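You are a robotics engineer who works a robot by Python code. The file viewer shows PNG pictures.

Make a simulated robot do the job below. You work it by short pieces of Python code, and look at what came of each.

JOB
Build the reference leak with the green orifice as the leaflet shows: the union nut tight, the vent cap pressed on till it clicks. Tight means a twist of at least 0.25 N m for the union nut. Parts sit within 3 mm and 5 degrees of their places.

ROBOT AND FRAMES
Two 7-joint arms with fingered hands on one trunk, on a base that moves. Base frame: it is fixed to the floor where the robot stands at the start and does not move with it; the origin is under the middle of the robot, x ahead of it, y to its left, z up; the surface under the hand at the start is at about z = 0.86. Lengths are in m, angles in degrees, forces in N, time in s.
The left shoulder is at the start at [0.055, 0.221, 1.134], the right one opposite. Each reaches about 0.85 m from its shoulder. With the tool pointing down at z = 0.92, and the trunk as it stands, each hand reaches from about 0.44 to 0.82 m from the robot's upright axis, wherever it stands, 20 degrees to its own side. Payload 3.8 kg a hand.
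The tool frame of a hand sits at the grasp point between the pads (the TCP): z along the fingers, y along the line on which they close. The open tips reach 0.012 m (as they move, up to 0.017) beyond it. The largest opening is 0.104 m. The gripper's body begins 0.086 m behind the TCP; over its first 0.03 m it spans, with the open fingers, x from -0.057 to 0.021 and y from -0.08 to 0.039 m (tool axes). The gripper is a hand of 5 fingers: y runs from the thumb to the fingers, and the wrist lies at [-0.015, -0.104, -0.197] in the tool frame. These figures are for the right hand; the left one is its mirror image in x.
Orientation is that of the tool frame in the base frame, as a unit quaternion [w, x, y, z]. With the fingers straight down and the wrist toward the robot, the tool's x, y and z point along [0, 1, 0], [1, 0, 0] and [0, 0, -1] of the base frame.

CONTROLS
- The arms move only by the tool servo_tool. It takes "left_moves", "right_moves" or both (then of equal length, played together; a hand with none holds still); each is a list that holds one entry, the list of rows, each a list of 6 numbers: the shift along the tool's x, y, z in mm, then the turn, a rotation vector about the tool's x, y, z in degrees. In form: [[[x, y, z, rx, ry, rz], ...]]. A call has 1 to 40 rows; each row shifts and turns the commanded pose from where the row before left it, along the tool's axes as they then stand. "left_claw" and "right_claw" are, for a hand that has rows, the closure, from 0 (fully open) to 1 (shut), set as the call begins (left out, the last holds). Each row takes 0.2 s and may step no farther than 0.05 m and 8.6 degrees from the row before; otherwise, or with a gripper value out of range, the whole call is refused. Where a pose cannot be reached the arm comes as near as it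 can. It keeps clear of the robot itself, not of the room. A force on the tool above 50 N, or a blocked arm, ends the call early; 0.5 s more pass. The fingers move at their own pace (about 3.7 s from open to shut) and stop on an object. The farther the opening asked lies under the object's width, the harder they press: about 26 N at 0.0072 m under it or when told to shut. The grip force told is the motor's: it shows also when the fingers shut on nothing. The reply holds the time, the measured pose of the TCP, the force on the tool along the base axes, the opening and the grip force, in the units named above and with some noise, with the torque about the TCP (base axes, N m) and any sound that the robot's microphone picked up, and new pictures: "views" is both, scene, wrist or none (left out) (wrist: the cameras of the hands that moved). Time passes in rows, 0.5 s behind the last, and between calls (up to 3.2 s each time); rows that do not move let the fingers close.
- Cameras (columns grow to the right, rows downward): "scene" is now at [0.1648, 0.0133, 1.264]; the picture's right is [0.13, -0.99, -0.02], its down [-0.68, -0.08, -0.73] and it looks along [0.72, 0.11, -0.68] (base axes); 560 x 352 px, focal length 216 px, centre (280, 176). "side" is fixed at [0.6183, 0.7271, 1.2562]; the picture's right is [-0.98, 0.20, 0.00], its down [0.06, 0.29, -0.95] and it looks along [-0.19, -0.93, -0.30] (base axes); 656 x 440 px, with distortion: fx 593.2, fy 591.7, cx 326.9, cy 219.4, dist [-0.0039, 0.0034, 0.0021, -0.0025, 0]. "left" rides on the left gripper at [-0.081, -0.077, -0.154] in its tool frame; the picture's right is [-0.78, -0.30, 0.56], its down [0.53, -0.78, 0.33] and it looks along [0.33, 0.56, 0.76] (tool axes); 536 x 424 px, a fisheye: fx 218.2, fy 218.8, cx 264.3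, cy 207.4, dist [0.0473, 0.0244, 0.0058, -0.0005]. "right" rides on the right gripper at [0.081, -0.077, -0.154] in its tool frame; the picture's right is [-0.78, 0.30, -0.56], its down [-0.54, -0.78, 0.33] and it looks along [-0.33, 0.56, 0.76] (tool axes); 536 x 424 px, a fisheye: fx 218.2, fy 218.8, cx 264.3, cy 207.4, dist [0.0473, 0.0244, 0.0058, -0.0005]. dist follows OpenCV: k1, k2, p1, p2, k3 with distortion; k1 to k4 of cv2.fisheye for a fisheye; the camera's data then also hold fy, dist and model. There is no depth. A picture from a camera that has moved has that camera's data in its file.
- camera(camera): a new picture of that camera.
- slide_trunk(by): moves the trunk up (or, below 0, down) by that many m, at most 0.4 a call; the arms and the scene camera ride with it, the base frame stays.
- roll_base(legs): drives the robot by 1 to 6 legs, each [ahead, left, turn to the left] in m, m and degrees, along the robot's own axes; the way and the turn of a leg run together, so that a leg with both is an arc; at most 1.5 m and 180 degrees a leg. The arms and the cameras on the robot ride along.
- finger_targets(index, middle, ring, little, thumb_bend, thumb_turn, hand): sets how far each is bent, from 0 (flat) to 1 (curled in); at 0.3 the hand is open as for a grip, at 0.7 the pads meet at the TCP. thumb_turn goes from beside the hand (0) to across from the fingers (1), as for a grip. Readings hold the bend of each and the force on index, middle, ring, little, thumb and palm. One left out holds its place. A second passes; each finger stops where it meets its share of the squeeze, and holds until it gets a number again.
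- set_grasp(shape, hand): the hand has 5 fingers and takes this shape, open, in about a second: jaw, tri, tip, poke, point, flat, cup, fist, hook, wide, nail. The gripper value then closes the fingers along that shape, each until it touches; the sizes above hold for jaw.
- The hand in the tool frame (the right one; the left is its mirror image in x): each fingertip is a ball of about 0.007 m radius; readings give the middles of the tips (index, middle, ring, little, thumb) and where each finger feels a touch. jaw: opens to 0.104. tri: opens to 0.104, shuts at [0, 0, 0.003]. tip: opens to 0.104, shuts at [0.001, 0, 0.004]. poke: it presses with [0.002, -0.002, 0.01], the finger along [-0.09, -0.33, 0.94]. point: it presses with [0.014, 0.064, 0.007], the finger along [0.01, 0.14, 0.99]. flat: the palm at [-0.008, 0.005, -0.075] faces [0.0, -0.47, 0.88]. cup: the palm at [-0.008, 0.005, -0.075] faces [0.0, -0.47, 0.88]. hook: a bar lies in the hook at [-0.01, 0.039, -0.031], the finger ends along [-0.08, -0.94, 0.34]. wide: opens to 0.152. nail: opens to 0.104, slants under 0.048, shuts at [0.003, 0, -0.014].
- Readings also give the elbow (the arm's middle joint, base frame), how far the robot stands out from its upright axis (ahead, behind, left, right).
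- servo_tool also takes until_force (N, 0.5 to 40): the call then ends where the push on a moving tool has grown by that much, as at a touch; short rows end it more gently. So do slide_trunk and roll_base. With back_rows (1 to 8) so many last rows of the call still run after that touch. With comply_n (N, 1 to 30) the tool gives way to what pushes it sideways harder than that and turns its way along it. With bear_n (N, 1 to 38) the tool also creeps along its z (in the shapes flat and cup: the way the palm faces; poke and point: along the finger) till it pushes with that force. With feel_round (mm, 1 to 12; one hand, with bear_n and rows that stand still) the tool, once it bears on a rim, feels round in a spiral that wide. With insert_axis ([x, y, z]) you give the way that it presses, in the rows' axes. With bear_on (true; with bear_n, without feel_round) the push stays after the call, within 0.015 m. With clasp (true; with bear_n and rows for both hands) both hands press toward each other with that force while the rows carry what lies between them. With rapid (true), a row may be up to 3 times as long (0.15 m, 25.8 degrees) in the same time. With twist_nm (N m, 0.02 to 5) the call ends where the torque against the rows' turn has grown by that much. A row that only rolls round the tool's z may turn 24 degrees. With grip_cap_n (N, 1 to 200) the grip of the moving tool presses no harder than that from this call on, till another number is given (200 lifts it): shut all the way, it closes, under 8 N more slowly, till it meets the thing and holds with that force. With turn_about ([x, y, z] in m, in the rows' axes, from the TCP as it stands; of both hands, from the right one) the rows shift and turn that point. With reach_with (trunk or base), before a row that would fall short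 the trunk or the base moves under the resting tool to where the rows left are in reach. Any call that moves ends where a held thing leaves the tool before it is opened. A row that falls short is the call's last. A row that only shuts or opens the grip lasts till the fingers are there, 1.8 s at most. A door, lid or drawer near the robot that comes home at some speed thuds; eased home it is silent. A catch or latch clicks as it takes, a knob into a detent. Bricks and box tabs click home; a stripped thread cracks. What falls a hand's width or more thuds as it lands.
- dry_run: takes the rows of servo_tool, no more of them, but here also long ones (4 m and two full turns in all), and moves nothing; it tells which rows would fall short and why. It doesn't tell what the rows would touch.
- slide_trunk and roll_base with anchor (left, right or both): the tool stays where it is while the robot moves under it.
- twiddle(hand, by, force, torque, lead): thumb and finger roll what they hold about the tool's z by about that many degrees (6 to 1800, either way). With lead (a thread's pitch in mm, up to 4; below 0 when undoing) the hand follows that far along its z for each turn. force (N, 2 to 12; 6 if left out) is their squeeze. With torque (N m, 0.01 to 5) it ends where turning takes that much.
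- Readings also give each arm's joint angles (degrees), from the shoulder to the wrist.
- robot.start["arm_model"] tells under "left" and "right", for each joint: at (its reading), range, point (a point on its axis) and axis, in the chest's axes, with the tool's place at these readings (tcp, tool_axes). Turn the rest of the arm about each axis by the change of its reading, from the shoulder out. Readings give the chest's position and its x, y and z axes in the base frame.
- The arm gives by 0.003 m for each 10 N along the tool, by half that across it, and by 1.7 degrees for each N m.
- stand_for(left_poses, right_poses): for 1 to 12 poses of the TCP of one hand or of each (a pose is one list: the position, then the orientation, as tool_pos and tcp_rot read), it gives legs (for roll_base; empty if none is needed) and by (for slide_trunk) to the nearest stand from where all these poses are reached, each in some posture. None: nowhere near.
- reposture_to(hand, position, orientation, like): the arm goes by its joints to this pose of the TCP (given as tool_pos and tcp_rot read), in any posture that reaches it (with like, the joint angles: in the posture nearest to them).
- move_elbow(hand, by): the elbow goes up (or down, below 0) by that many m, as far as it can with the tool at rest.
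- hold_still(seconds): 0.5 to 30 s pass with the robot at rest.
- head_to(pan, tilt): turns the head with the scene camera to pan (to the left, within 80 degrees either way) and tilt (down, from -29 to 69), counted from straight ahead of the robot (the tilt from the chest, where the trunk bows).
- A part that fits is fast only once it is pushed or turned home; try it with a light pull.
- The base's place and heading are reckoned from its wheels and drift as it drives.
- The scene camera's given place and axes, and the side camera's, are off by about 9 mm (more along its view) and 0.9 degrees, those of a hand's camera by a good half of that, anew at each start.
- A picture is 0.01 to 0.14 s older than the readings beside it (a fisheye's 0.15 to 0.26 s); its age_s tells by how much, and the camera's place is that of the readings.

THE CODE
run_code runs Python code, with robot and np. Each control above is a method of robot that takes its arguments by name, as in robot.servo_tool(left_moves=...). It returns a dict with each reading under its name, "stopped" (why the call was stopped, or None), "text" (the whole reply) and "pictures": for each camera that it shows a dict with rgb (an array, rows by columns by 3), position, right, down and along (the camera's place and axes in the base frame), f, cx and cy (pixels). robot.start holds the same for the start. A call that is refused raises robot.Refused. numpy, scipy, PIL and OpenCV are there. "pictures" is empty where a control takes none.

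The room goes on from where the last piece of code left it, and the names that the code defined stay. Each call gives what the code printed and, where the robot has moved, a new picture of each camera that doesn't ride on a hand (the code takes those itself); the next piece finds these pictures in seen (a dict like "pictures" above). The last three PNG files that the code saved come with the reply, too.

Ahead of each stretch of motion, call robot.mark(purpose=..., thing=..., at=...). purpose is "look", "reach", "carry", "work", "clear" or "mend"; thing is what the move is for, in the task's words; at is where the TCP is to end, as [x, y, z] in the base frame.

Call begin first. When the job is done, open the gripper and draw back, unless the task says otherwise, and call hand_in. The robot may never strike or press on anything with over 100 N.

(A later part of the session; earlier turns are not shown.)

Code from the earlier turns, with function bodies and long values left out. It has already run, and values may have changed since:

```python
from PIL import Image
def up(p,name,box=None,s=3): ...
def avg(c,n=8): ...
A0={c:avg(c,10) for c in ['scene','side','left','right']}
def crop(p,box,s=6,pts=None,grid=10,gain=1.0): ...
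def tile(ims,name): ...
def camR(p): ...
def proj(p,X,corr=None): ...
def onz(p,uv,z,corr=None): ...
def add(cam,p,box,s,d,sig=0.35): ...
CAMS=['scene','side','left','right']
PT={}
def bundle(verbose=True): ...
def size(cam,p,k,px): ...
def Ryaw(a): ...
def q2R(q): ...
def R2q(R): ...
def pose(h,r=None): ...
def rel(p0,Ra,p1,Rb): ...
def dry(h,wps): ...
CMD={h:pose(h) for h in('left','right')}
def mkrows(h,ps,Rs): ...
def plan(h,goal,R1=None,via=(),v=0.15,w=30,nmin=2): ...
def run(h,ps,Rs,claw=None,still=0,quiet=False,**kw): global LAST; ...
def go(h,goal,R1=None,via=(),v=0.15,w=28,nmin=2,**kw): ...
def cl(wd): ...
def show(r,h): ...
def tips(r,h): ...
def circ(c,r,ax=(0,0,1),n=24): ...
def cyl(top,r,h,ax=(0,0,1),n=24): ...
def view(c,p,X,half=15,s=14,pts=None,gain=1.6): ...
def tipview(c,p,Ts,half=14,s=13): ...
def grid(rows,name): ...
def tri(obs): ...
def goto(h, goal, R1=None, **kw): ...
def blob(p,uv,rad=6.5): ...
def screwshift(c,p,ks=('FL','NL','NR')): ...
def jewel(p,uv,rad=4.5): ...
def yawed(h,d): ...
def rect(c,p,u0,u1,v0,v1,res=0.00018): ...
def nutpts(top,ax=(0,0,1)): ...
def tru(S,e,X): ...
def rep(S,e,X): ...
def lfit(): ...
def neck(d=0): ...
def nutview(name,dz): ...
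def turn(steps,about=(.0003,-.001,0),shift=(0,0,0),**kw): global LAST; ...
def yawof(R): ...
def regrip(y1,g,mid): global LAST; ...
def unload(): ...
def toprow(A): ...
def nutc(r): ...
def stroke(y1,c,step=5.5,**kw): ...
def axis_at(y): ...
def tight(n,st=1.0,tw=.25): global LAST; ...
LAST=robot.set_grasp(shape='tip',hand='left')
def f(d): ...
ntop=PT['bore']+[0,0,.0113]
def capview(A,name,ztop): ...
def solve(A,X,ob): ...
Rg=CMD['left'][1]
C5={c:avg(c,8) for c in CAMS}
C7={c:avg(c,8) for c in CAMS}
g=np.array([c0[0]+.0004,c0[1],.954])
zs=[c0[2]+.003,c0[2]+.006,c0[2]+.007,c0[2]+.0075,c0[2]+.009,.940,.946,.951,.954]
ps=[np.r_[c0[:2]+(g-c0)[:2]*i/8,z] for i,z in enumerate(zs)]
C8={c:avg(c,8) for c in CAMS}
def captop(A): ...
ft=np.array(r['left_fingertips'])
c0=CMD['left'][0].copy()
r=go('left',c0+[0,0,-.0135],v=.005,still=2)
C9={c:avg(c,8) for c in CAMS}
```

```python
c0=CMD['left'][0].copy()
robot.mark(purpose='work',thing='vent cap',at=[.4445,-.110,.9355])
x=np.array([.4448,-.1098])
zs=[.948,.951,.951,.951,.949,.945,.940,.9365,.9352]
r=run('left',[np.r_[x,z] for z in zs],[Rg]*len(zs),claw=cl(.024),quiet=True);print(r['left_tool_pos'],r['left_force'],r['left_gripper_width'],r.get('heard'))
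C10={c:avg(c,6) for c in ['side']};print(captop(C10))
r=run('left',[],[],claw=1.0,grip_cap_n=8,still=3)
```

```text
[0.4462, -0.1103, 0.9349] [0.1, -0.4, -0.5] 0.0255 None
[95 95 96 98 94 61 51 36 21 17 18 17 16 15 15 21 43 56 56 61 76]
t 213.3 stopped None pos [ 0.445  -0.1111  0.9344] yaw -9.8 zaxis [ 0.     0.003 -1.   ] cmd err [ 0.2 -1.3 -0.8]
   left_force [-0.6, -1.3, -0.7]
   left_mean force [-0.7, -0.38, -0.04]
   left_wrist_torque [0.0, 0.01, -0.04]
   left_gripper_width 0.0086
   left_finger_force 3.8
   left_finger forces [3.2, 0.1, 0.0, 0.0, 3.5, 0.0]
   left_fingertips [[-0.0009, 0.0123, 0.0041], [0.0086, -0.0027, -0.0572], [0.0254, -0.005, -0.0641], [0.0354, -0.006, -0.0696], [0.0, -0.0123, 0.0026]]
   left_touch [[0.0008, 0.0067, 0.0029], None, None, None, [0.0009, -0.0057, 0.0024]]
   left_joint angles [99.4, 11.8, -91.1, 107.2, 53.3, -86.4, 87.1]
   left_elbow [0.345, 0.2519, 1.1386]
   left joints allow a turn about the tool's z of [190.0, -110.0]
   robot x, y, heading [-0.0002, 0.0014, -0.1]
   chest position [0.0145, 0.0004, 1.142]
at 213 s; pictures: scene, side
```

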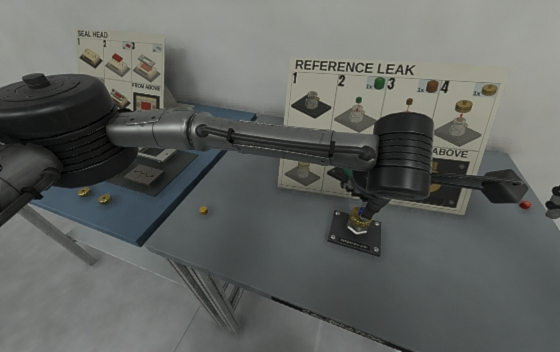

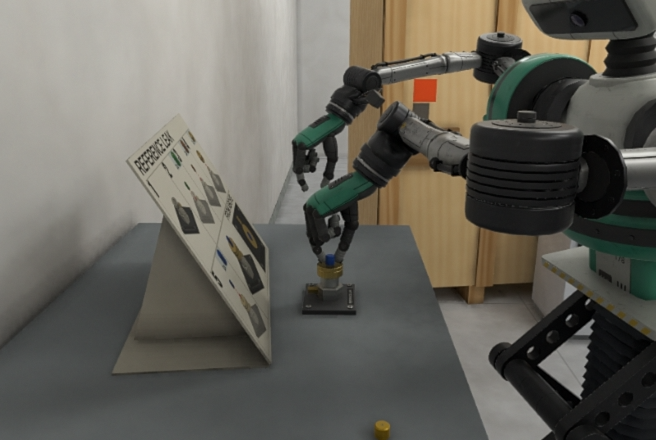

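```python
c0=CMD['left'][0].copy()
r=go('left',c0+[0,0,.0016],v=.003,still=3)
C11={c:avg(c,6) for c in ['side']};print(captop(C11))
```

```text
t 215.0 stopped None pos [ 0.4443 -0.11    0.9358] yaw -9.8 zaxis [ 0.     0.003 -1.   ] cmd err [-0.5 -0.2 -1. ]
   left_force [-0.7, -0.8, -3.2]
   left_mean force [-0.66, -2.08, -2.07]
   left_wrist_torque [0.02, 0.0, 0.03]
   left_gripper_width 0.009
   left_finger_force 8.1
   left_finger forces [7.4, 0.0, 0.0, 0.0, 7.4, 0.1]
   left_fingertips [[-0.0021, 0.0111, 0.0036], [0.0078, -0.0024, -0.0579], [0.0248, -0.0036, -0.0645], [0.0373, -0.0061, -0.0699], [0.0, -0.0123, 0.0026]]
   left_touch [[-0.0001, 0.0064, 0.0022], None, None, None, [0.0015, -0.0062, 0.0027]]
   left_joint angles [99.5, 11.8, -91.0, 107.2, 53.4, -86.5, 87.0]
   left_elbow [0.3465, 0.2521, 1.1381]
   left joints allow a turn about the tool's z of [190.0, -110.0]
   robot x, y, heading [-0.0002, 0.0014, -0.1]
   chest position [0.0146, 0.0002, 1.142]
[96 96 97 98 95 59 48 34 20 16 17 17 15 14 14 18 30 37 37 49 72]
at 215 s; pictures: scene, side
```

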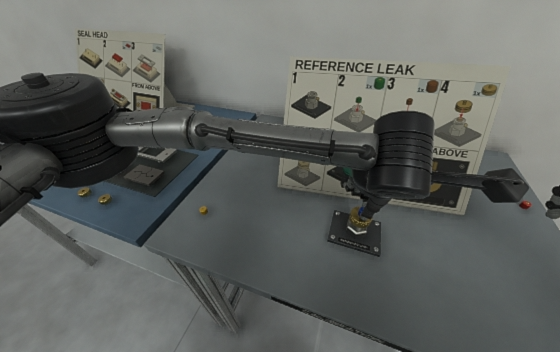

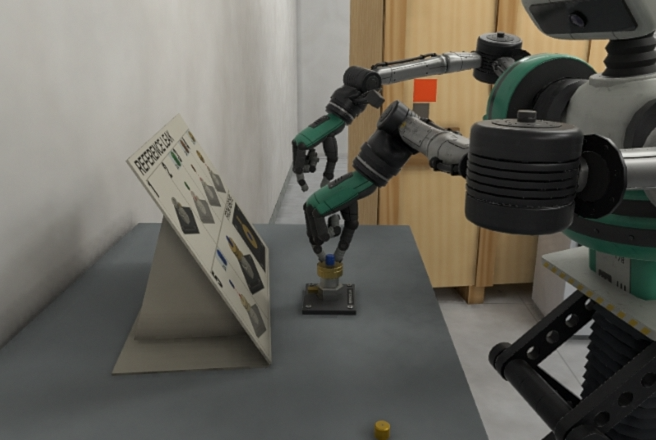

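```python
c0=CMD['left'][0].copy();g=np.array([.45,.17,1.03])
robot.mark(purpose='clear',thing='vent cap',at=[float(x) for x in g])
ps,Rs=plan('left',g,via=[c0+[0,0,.07]],v=.12)
r=run('left',[c0-[0,0,.001]]*3+list(ps),[Rg]*3+Rs,claw=0.0)
E={c:avg(c,8) for c in CAMS};print(captop(E),toprow(E))
pts=np.r_[nutpts(ntop)[:72],cyl(ntop+[0,0,.0138],.007,.0135,n=20),neck()[-4:]]
tile([view('side',E['side'],PT['bore']-[0,0,.008],40,8,pts,gain=1.8),view('right',E['right'],PT['bore']-[0,0,.008],52,6,None,gain=2.2)],'a.png')
tile([Image.fromarray((.5*E['side']['f32']+.5*A0['side']['f32']).astype(np.uint8)),Image.fromarray(E['left']['rgb'])],'b.png')
print(r['right_gripper_width'])
```

```text
t 218.8 stopped None pos [0.4498 0.1696 1.0288] yaw -10.0 zaxis [ 0.  0. -1.] cmd err [-0.2 -0.4 -1.2]
   left_force [0.5, 0.3, -1.0]
   left_wrist_torque [0.01, -0.03, 0.01]
   left_gripper_width 0.0984
   left_finger_force 0.1
   left_finger forces [0.1, 0.1, 0.0, 0.0, 0.0, 0.0]
   left_fingertips [[-0.0001, 0.0579, 0.0022], [0.0073, -0.0046, -0.0471], [0.0255, -0.0076, -0.0552], [0.037, -0.0092, -0.0615], [0.0001, -0.0603, 0.0017]]
   left_joint angles [102.6, 67.9, -76.2, 131.6, 72.7, -80.2, 54.8]
   left_elbow [0.1896, 0.4798, 1.1529]
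   left joints allow a turn about the tool's z of [210.0, -140.0]
   robot x, y, heading [-0.0002, 0.0014, -0.1]
   chest position [0.0141, 0.0, 1.1414]
[26 29 33 34 35 34 30 26 25 30 54 64 62 68 65 60 67 72 71 70 67] [28 28 31 40 55 72 81 79 72 66 63 59 60 62 57 58 66 32 22 30 42 29 29 31 33 37 42 50 53 56]
0.0236
at 219 s; pictures: scene, side, a.png, b.png
```

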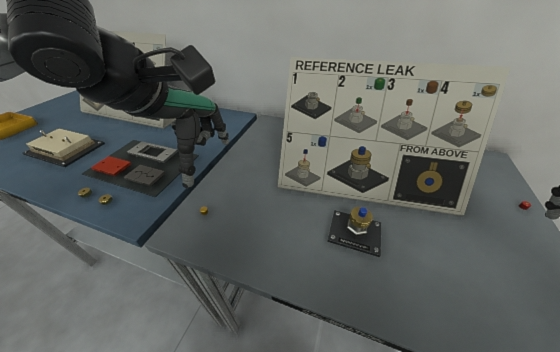

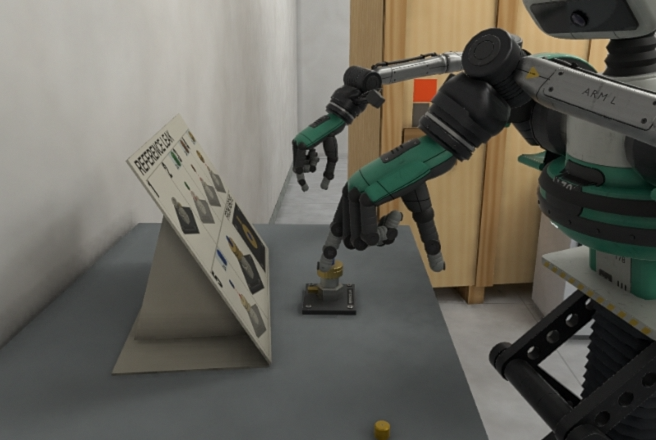

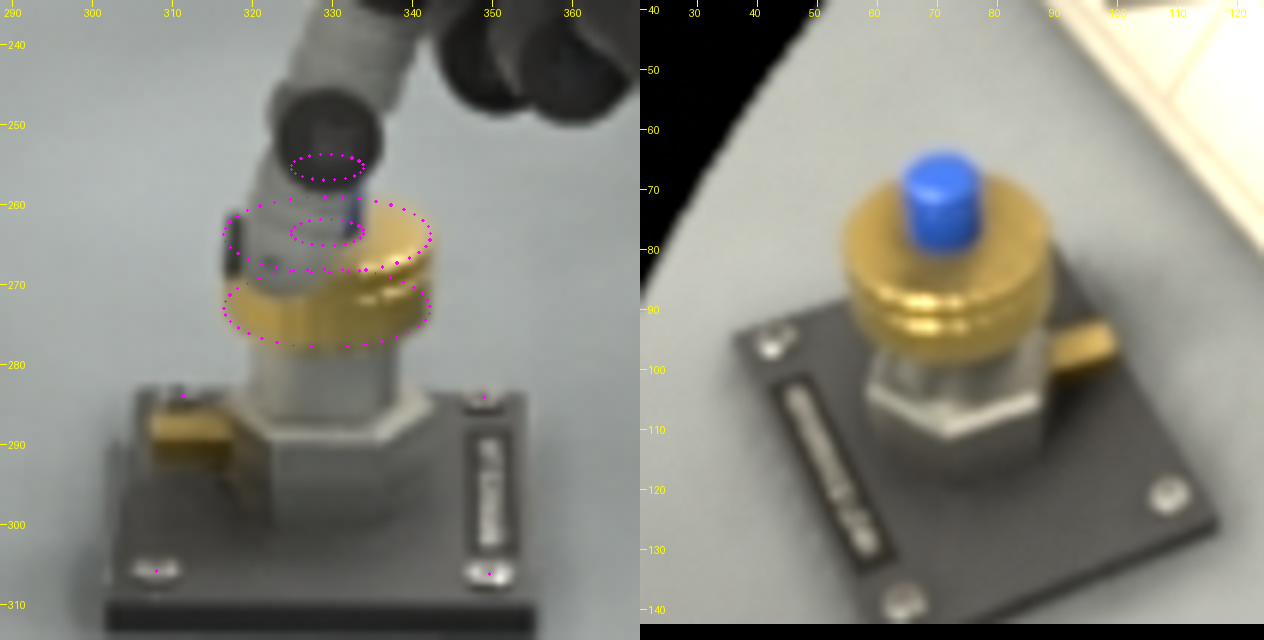

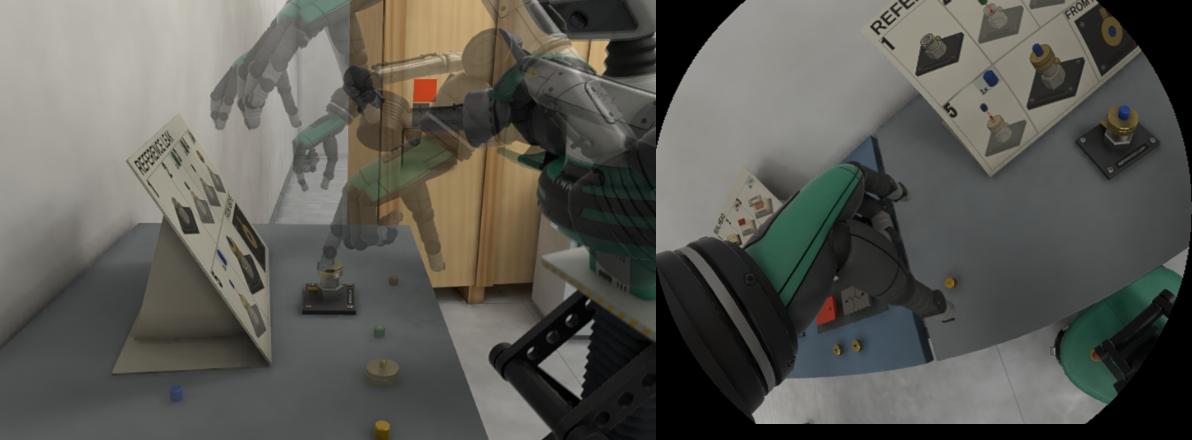

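Request:
hand_in()

```text
Handed in.
```

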